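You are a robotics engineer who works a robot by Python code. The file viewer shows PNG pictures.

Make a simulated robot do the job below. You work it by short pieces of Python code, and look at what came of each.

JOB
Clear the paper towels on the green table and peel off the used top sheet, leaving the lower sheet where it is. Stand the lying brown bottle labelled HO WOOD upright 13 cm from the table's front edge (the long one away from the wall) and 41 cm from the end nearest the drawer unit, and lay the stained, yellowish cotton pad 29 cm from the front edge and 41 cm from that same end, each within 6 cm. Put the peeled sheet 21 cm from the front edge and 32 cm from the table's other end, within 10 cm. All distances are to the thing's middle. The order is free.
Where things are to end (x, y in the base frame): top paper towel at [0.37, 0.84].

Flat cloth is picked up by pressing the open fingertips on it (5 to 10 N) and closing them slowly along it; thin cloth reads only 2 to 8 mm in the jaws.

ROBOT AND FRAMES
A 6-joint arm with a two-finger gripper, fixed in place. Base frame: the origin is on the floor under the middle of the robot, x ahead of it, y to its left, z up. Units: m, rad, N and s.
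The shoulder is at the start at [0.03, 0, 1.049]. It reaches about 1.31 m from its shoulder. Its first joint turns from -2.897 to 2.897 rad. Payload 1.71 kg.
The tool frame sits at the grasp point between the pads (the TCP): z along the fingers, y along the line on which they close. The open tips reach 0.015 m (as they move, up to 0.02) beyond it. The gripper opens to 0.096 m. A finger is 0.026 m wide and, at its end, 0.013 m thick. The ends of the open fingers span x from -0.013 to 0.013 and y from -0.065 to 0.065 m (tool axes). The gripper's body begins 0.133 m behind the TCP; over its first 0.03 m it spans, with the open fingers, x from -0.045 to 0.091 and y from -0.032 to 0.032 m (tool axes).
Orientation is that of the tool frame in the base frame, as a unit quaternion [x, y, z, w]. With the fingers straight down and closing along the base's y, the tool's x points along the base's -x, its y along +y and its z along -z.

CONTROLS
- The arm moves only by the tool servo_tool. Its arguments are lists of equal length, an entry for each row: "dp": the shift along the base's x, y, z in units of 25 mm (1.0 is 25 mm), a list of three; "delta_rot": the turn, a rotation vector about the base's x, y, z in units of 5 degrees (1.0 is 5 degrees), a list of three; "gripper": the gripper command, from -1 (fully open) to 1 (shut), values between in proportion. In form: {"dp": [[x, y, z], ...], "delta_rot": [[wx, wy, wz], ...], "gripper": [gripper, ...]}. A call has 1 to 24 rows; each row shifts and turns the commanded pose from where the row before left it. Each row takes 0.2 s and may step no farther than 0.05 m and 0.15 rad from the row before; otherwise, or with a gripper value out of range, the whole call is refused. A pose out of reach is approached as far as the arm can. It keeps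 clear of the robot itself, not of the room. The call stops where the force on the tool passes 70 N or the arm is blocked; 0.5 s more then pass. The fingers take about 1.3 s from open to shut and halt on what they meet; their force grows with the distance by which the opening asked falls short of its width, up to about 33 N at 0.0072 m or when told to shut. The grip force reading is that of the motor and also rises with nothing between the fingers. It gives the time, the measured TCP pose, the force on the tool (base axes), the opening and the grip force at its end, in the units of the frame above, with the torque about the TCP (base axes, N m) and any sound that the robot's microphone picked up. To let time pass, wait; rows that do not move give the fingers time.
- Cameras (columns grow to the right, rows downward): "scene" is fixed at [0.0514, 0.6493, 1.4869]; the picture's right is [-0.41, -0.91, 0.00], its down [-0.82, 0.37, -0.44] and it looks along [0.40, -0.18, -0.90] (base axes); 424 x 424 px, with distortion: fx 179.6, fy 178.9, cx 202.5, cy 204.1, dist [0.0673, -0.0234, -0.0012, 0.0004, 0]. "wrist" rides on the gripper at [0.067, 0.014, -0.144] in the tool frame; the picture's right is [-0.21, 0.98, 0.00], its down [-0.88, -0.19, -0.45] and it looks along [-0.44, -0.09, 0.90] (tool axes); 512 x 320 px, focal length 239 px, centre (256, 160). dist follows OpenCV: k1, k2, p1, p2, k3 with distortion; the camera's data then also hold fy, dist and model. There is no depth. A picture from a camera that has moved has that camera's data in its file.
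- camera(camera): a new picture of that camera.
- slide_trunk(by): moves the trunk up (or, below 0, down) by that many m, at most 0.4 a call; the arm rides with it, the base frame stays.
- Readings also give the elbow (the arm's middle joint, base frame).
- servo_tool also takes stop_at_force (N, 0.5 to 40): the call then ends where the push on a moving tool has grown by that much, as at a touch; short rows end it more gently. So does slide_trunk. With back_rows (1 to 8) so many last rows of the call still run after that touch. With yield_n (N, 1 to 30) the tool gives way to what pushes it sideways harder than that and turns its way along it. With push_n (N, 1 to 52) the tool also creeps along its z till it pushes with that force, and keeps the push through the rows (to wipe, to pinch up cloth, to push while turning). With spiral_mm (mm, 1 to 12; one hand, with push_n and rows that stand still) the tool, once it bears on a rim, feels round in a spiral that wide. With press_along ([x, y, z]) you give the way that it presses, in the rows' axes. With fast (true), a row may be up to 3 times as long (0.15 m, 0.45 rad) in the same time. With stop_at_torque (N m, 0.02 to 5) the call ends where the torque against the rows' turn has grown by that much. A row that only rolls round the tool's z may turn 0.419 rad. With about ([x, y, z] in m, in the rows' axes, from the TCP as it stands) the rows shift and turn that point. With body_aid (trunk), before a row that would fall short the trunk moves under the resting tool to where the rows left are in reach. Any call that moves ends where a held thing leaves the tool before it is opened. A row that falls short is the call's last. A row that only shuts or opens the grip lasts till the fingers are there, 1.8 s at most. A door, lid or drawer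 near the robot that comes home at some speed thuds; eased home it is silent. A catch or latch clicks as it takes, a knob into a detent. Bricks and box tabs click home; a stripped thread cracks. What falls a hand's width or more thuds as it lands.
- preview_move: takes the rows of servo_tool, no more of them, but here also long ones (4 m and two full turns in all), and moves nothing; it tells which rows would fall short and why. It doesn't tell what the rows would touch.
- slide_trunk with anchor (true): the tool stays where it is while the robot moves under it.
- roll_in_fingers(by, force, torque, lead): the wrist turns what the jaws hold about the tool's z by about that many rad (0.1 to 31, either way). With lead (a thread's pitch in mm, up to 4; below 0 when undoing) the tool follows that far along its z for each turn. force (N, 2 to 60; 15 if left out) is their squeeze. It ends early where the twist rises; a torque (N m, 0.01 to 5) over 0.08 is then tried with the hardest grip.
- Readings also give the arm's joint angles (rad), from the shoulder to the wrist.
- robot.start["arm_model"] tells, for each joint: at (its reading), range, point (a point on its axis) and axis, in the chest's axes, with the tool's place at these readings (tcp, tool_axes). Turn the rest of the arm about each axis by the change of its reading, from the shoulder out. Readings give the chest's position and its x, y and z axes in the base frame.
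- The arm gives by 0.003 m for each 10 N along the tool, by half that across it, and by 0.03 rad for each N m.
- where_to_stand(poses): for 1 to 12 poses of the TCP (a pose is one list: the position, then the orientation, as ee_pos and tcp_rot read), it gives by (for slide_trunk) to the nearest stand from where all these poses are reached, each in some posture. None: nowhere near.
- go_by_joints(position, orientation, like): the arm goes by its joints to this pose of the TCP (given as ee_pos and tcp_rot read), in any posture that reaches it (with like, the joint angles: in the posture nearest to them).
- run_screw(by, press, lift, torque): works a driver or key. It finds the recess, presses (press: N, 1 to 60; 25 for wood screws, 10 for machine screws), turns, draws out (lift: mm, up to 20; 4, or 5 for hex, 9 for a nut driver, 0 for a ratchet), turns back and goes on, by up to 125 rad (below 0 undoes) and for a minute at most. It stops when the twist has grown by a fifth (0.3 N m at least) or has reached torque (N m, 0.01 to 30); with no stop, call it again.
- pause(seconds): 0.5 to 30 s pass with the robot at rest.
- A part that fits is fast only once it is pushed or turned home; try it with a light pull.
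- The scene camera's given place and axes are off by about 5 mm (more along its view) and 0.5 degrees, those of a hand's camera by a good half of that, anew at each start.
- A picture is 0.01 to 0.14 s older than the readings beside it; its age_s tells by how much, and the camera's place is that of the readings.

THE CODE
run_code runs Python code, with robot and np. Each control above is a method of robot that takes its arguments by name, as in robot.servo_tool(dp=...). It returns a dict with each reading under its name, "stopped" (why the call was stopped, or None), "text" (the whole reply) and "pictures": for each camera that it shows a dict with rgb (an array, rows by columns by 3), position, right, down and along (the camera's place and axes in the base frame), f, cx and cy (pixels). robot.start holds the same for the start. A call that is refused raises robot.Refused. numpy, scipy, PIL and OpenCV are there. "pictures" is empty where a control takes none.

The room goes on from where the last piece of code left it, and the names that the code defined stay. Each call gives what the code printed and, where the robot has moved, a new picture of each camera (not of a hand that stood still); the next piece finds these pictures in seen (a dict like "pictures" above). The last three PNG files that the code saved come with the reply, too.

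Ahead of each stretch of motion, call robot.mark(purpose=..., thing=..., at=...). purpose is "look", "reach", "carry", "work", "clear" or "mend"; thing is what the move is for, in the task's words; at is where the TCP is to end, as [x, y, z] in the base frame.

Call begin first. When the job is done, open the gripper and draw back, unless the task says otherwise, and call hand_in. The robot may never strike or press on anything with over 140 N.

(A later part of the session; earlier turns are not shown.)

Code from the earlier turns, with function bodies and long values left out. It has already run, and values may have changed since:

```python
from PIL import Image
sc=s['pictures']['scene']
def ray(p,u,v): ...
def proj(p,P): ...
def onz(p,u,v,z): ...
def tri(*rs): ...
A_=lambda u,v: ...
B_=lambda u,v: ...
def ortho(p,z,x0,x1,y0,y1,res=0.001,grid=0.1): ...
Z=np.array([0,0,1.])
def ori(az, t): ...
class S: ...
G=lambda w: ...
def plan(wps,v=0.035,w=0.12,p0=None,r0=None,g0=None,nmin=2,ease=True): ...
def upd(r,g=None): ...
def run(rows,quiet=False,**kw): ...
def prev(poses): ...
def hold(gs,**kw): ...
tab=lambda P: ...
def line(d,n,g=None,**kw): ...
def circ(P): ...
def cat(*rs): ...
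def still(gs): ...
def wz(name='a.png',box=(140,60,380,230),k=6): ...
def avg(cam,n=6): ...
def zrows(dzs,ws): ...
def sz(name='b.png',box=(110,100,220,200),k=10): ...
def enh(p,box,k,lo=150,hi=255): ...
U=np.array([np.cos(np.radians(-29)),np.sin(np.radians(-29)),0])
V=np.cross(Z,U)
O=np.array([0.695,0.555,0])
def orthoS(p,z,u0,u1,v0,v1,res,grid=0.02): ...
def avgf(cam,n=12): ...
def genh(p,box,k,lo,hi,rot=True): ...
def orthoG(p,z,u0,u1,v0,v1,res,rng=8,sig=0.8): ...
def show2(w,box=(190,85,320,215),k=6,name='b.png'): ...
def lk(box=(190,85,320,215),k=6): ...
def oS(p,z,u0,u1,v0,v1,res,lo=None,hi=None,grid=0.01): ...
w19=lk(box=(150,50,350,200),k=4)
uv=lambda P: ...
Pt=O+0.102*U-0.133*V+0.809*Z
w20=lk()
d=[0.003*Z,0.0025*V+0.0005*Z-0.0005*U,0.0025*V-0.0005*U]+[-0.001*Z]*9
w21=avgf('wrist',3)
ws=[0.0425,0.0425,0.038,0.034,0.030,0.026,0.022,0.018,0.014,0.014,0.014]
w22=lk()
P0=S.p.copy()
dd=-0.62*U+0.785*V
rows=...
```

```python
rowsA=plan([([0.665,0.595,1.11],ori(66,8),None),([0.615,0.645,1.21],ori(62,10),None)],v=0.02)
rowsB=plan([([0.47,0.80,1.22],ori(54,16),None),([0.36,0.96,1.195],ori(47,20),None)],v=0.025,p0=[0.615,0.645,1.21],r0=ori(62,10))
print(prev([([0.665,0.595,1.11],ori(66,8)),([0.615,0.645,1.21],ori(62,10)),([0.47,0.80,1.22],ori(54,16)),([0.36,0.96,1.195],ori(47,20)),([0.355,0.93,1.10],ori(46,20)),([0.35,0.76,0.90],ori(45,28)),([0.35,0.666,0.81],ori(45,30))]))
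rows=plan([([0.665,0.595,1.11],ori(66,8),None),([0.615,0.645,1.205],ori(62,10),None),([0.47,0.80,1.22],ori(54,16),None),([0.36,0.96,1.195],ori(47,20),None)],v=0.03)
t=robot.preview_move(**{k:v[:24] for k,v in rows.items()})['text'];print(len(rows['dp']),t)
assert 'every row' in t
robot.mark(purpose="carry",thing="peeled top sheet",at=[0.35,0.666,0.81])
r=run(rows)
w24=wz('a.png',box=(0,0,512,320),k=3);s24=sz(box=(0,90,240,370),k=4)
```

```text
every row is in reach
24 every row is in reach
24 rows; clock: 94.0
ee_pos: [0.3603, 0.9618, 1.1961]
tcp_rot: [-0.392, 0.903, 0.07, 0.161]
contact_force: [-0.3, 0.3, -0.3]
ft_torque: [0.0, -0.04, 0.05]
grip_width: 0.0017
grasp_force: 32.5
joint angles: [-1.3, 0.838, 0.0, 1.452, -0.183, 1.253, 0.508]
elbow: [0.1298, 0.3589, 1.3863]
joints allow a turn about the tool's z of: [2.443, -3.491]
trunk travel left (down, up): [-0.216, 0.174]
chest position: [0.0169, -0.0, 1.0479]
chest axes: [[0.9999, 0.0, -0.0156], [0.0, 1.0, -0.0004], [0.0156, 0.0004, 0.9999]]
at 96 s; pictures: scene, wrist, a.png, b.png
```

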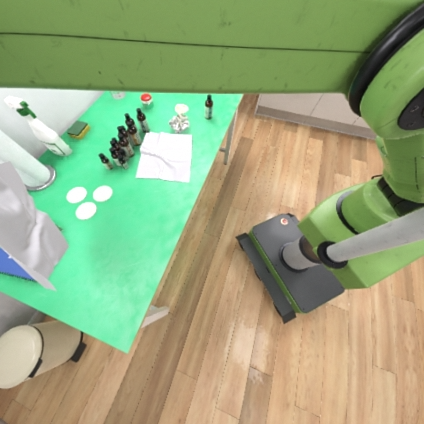

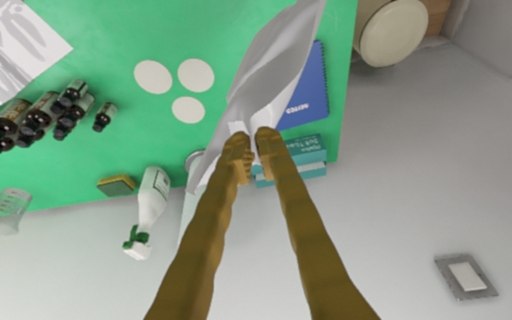

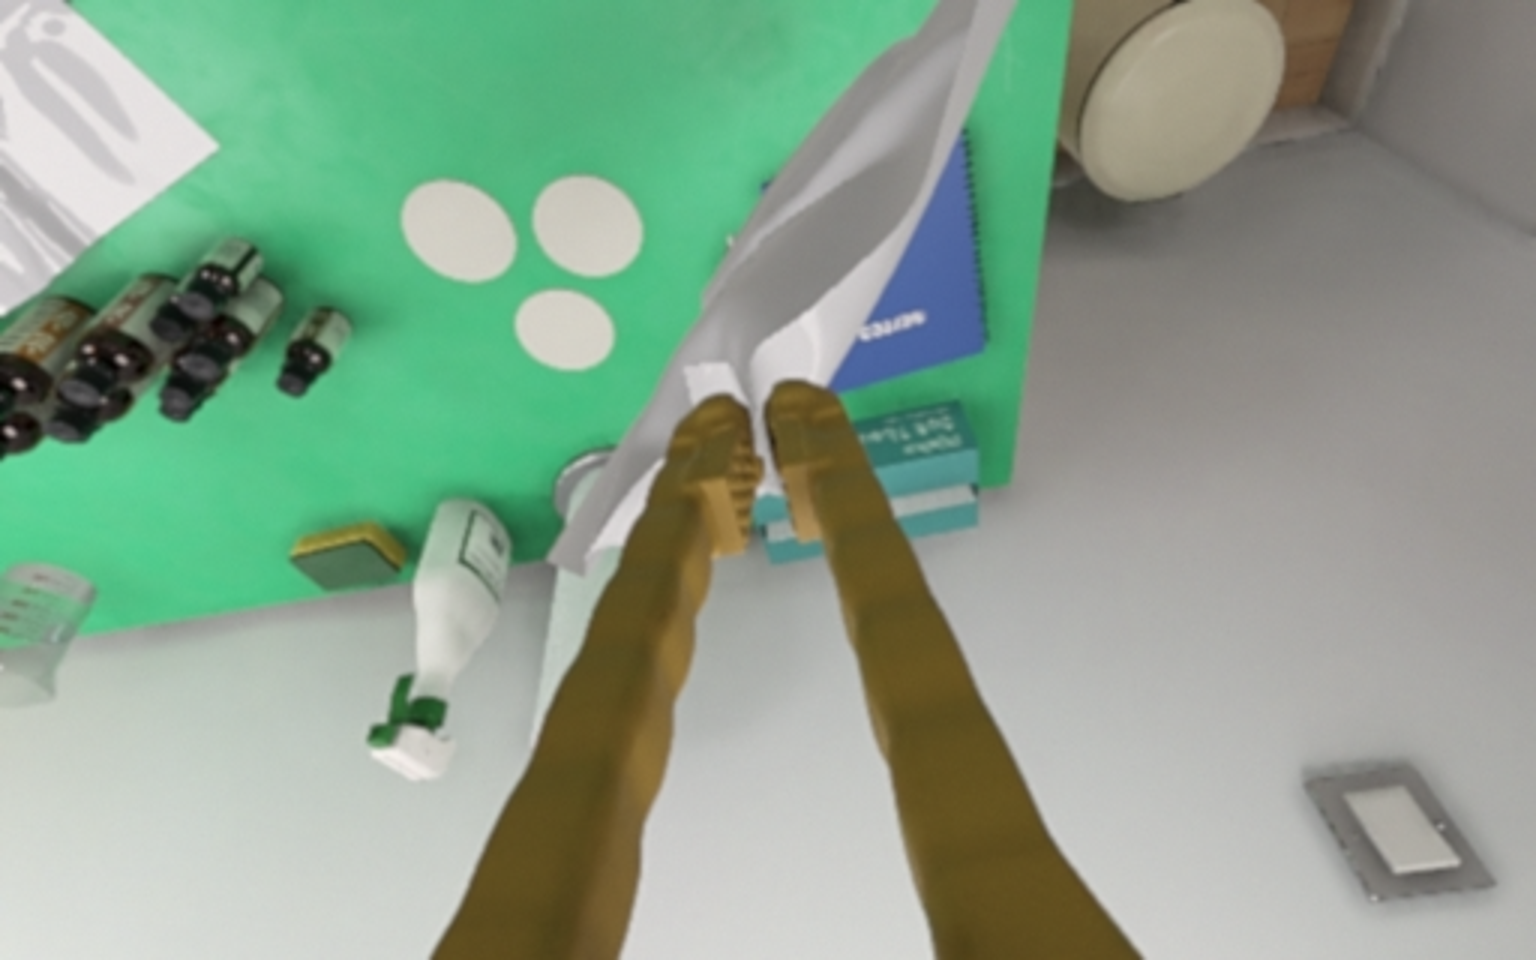

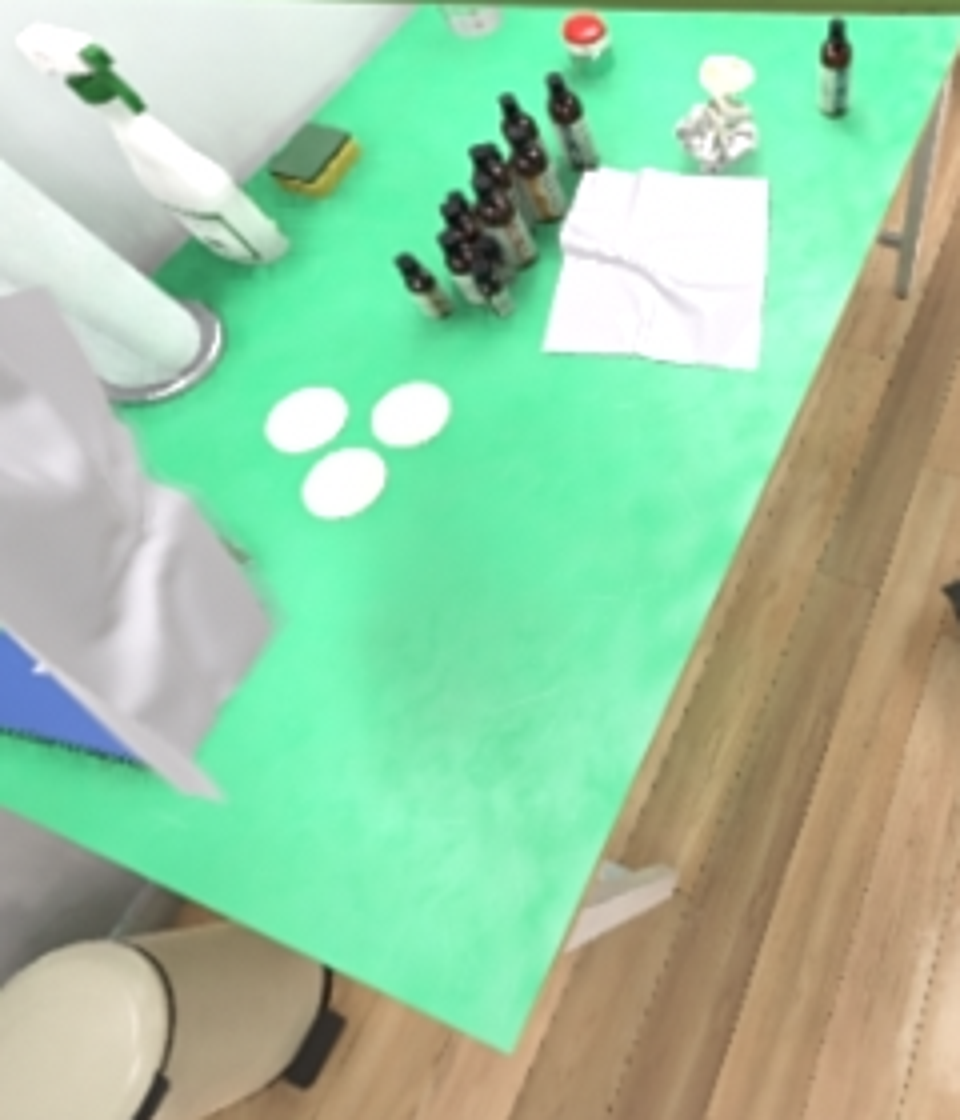

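```python
tip=S.p+S.r.apply([0,0,0.015])
for z in [0.80,0.82,0.84,0.86]:
    P=onz(s24,272/4-.5,627/4-.5+90,z);print(P,np.linalg.norm(P-tip),proj(w24,P)*3)
for z in [0.92,0.95,0.98]:
    P=onz(s24,225/4-.5,800/4-.5+90,z);print('FL',P,np.linalg.norm(P-tip),proj(w24,P)*3)
o,d=ray(w24,*A_(565,567))
for L in [0.36,0.40,0.42]: print('FR',o+L*d,np.linalg.norm(o+L*d-tip))
low=[onz(s24,u/4-.5,v/4-.5+90,0.78) for u,v in [(544,349),(758,368),(769,180),(588,168)]]
print([uv(p) for p in low],uv(np.mean(low,0)))
print([uv(onz(sc,*B_(*q),0.78)) for q in [(416,711),(862,745),(940,357),(520,332)]])
```

```text
[0.4068 1.0396 0.8   ] 0.3915014202497663 [[778.9188 145.7166]]
[0.3965 1.0283 0.82  ] 0.36885774348534983 [[776.9392 134.5131]]
[0.3861 1.0169 0.84  ] 0.34657065621959426 [[774.7396 122.0639]]
[0.3758 1.0056 0.86  ] 0.32471359153523643 [[772.2811 108.1489]]
FL [0.2323 1.0126 0.92  ] 0.29694644128590614 [[ 995.8608 -127.8807]]
FL [0.2227 0.9934 0.95  ] 0.2729961159186536 [[1004.7742 -182.7806]]
FL [0.2131 0.9742 0.98  ] 0.2521887577449677 [[1016.3505 -254.0816]]
FR [0.5446 0.9823 1.0934] 0.20199961201391117
FR [0.5749 0.9929 1.0696] 0.2407172542232855
FR [0.5901 0.9982 1.0577] 0.2602215846049506
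[(-0.1436, 0.1238), (-0.1485, -0.1289), (0.1501, -0.1101), (0.1495, 0.1342)] (0.0019, 0.0048)
[(-0.1542, 0.1399), (-0.1554, -0.1215), (0.1552, -0.1378), (0.1521, 0.1455)]
at 96 s; pictures: none, as the robot has not moved
```

```python
rows=plan([([0.347,0.945,1.15],ori(46,22),None),([0.35,0.87,1.10],ori(45,26),None),([0.352,0.76,1.0],ori(45,30),None),([0.355,0.68,0.89],ori(45,30),None),([0.357,0.652,0.808],ori(45,30),None)],v=0.025)
t=robot.preview_move(**{k:v[:24] for k,v in rows.items()})['text'];print(len(rows['dp']),t)
assert 'every row' in t
r=run(rows)
w25=wz('a.png',box=(0,0,512,320),k=3);s25=sz(box=(0,90,240,370),k=4)
Image.fromarray(ortho(w25,0.782,0.05,0.75,0.5,1.2,0.0008)).save('c.png')
```

```text
23 every row is in reach
23 rows; clock: 105.5
ee_pos: [0.3591, 0.6517, 0.8072]
tcp_rot: [-0.37, 0.893, 0.099, 0.235]
contact_force: [0.1, -0.9, -1.2]
ft_torque: [0.0, -0.02, -0.02]
grip_width: 0.0017
grasp_force: 32.9
joint angles: [-1.192, 0.653, 0.0, 2.688, -0.234, 1.093, 0.461]
elbow: [0.1412, 0.2815, 1.4476]
joints allow a turn about the tool's z of: [2.443, -3.316]
trunk travel left (down, up): [-0.216, 0.174]
chest position: [0.0168, -0.0001, 1.0479]
chest axes: [[0.9999, 0.0, -0.0156], [0.0, 1.0, -0.0002], [0.0156, 0.0002, 0.9999]]
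at 108 s; pictures: scene, wrist, a.png, b.png, c.png
```

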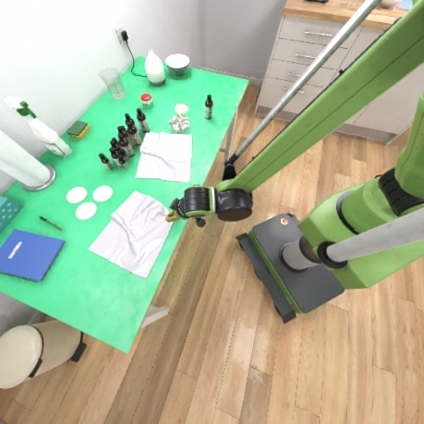

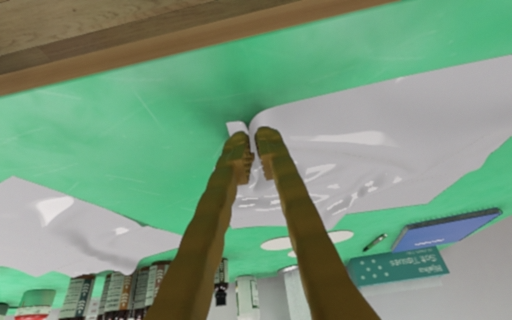

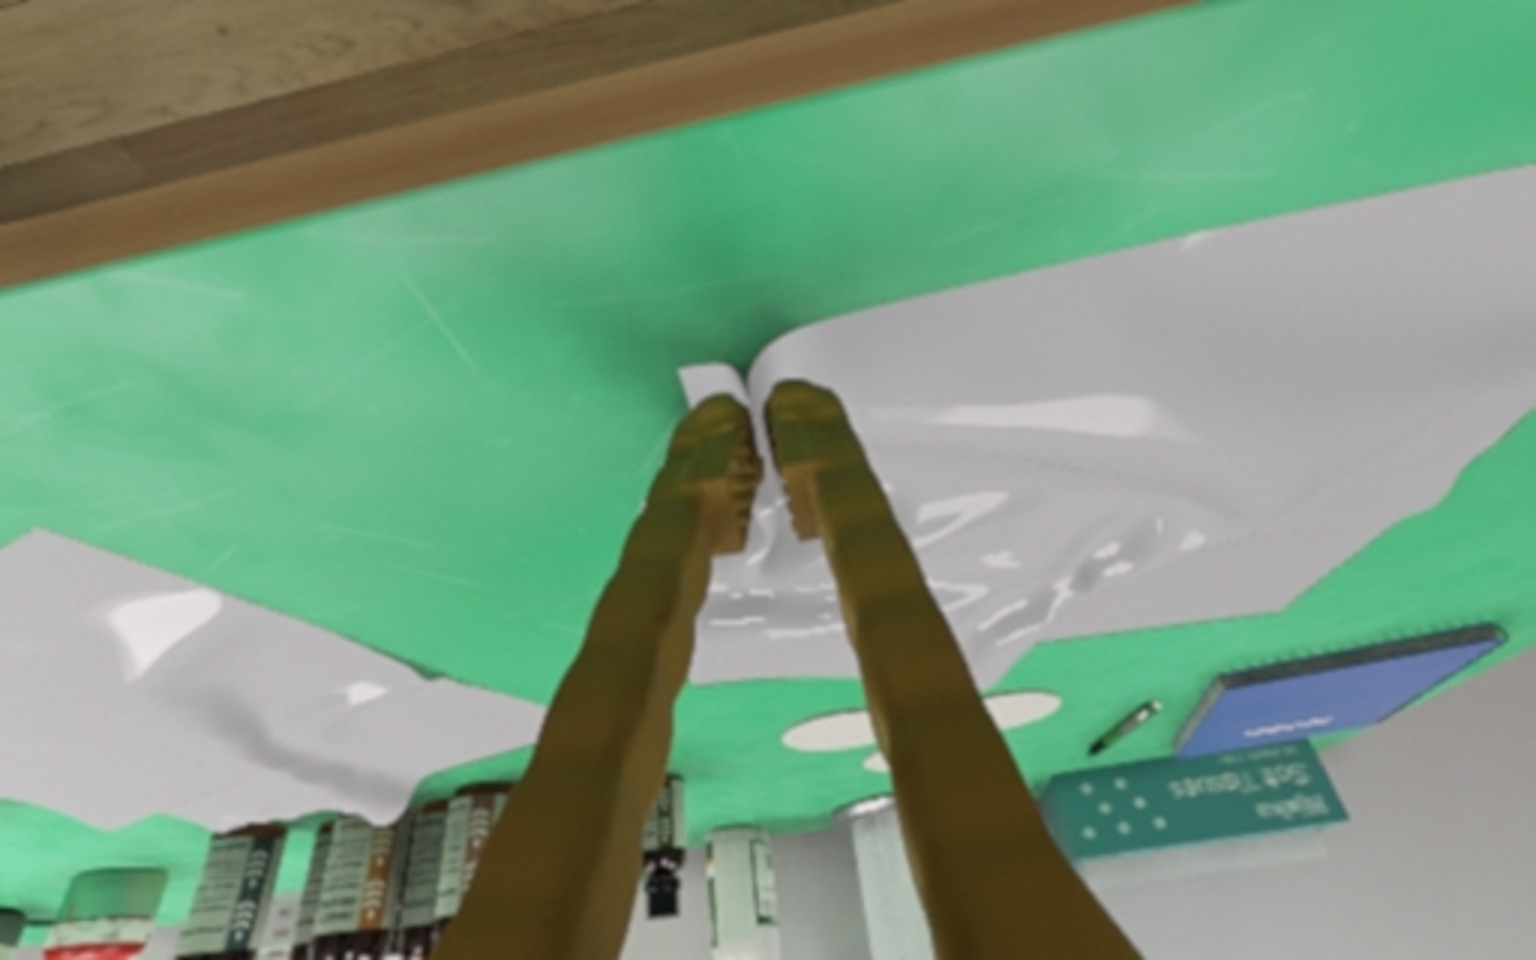

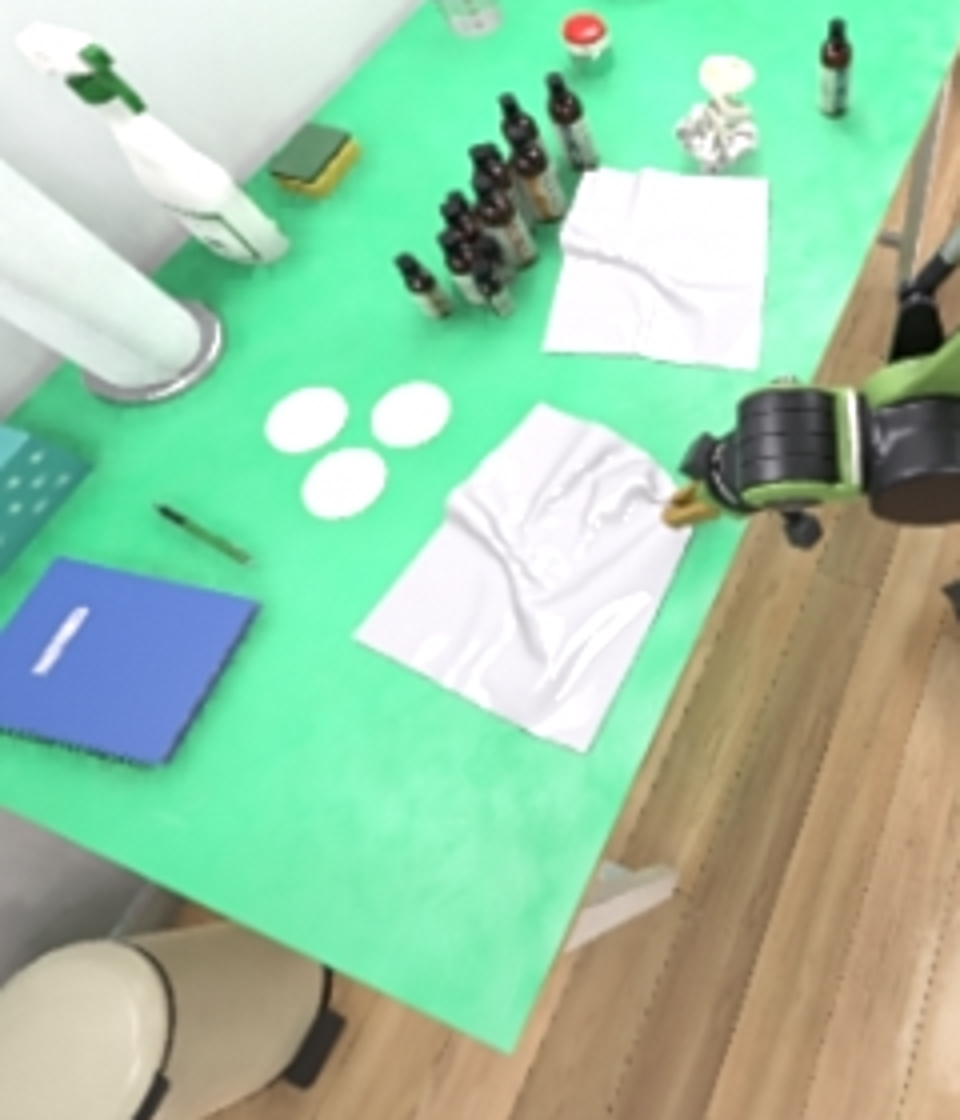

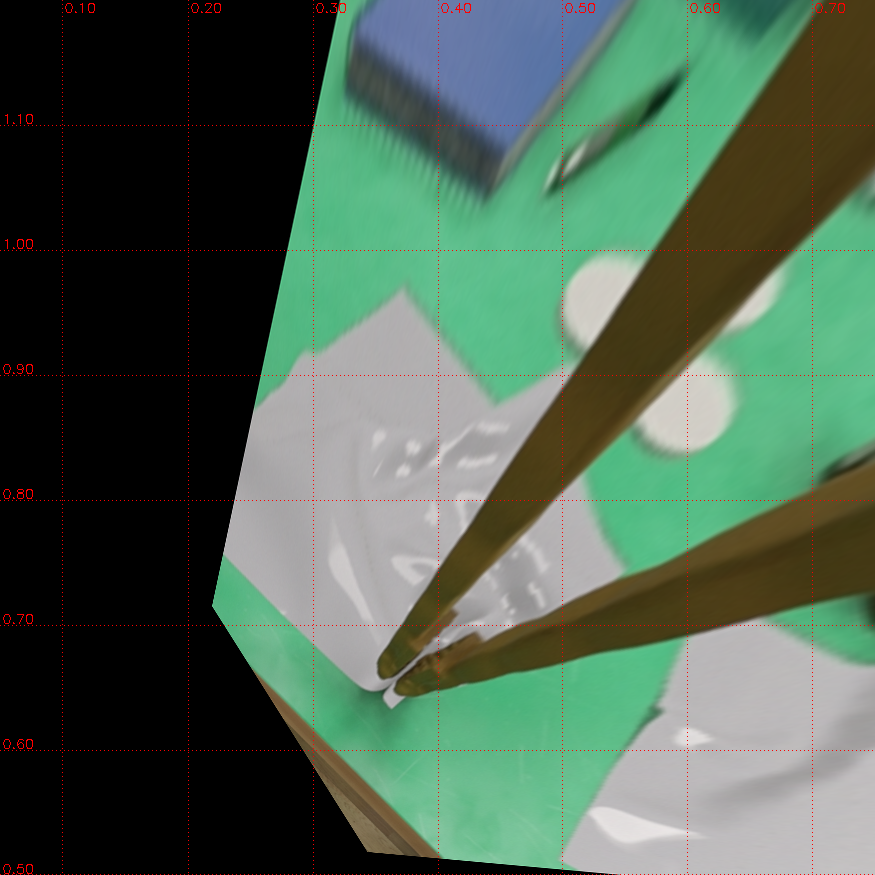

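```python
robot.mark(purpose="clear",thing="peeled top sheet",at=[0.32,0.59,0.96])
rows=cat(still([G(0.015),G(0.032),G(0.05)]),plan([([0.352,0.643,0.85],None,G(0.07)),([0.32,0.59,0.96],ori(45,22),-1.0)],g0=G(0.05),v=0.03))
t=robot.preview_move(**rows)['text'];print(t)
assert 'every row' in t
r=run(rows)
s26=avg('scene',4)
top=[onz(s25,u/4-.5,v/4-.5+90,0.78) for u,v in [(354,636),(586,754),(700,500),(542,402)]]
print('top sheet',np.mean(top,0),tab(np.mean(top,0)))
print('pad',tab(onz(s26,726/4-.5,75/4-.5+90,0.785)),'bottle',tab(onz(s26,834/4-.5,108/4-.5+90,0.78)))
Image.fromarray(np.hstack([ortho(p,0.78,-0.05,1.35,-0.15,1.3,0.0018) for p in (sc,s26)])).save('a.png')
dif=np.abs(s26['rgb'].astype(int)-sc['rgb']).max(2).clip(0,85)*3
Image.fromarray(dif.astype(np.uint8)[30:370,0:270]).resize((810,1020)).save('b.png')
```

```text
every row is in reach
11 rows; clock: 113.4
ee_pos: [0.3173, 0.5898, 0.9599]
tcp_rot: [-0.377, 0.906, 0.076, 0.179]
contact_force: [0.2, -0.3, -1.1]
ft_torque: [0.0, 0.02, -0.02]
grip_width: 0.0944
grasp_force: 0.0
joint angles: [-1.203, 0.279, 0.0, 2.372, -0.178, 1.208, 0.447]
elbow: [0.0788, 0.1276, 1.5315]
joints allow a turn about the tool's z of: [2.443, -3.316]
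trunk travel left (down, up): [-0.216, 0.174]
chest position: [0.0168, -0.0003, 1.0479]
chest axes: [[0.9999, 0.0, -0.0156], [0.0, 1.0, 0.0], [0.0156, 0.0, 0.9999]]
top sheet [0.3725 0.7966 0.78  ] {'front': 0.172, 'drawer_end': 1.141, 'other_end': 0.35}
pad {'front': 0.295, 'drawer_end': 0.404, 'other_end': 1.087} bottle {'front': 0.129, 'drawer_end': 0.407, 'other_end': 1.084}
at 113 s; pictures: scene, wrist, a.png, b.png
```

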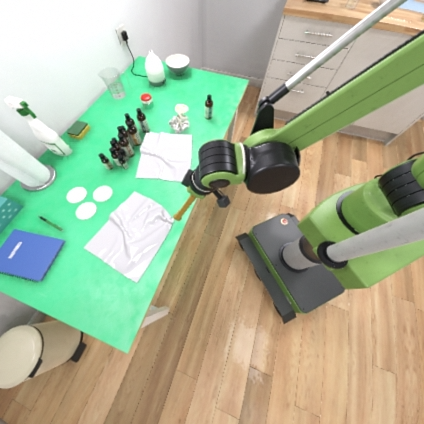

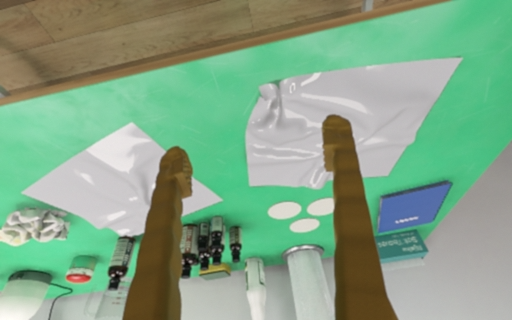

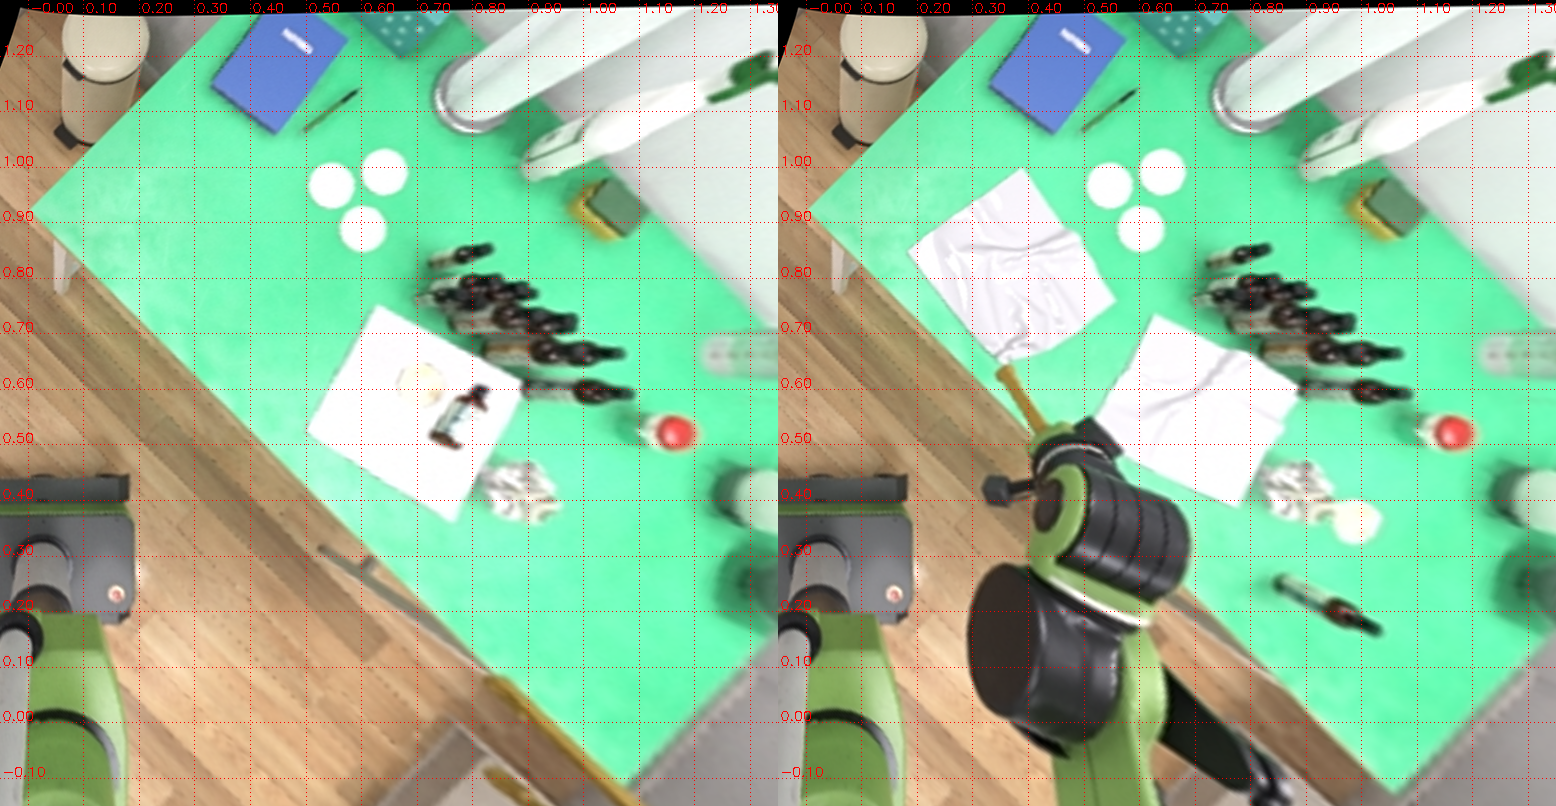

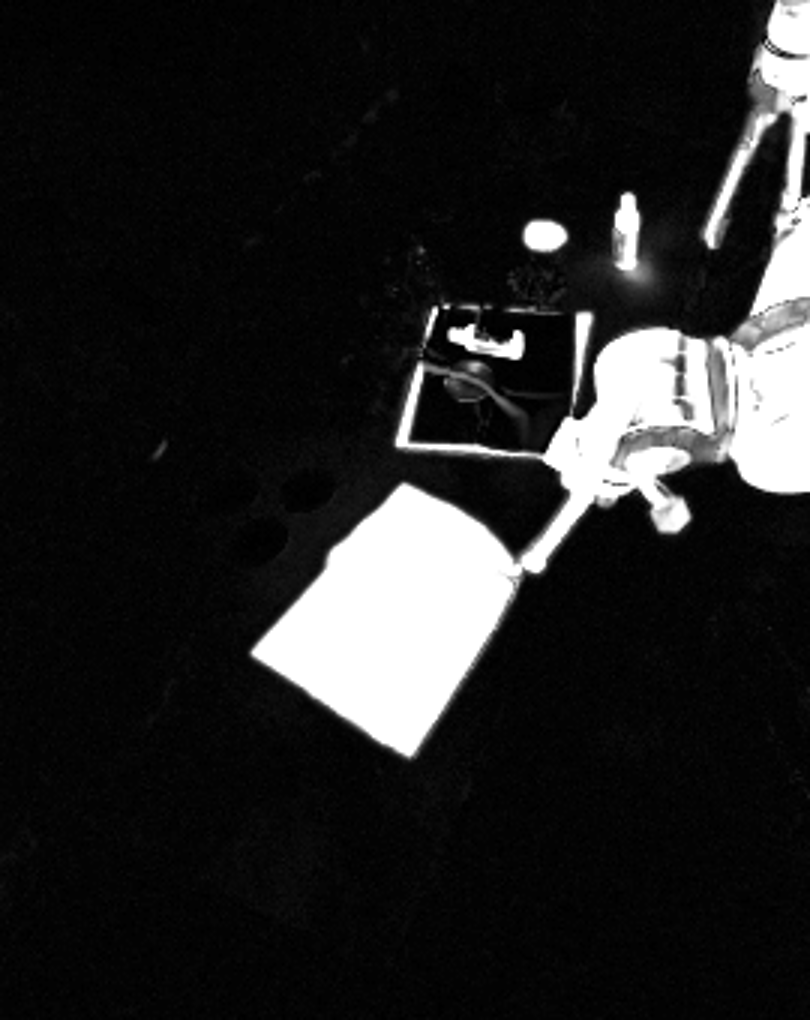

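Request:
hand_in()

```text
Handed in.
```

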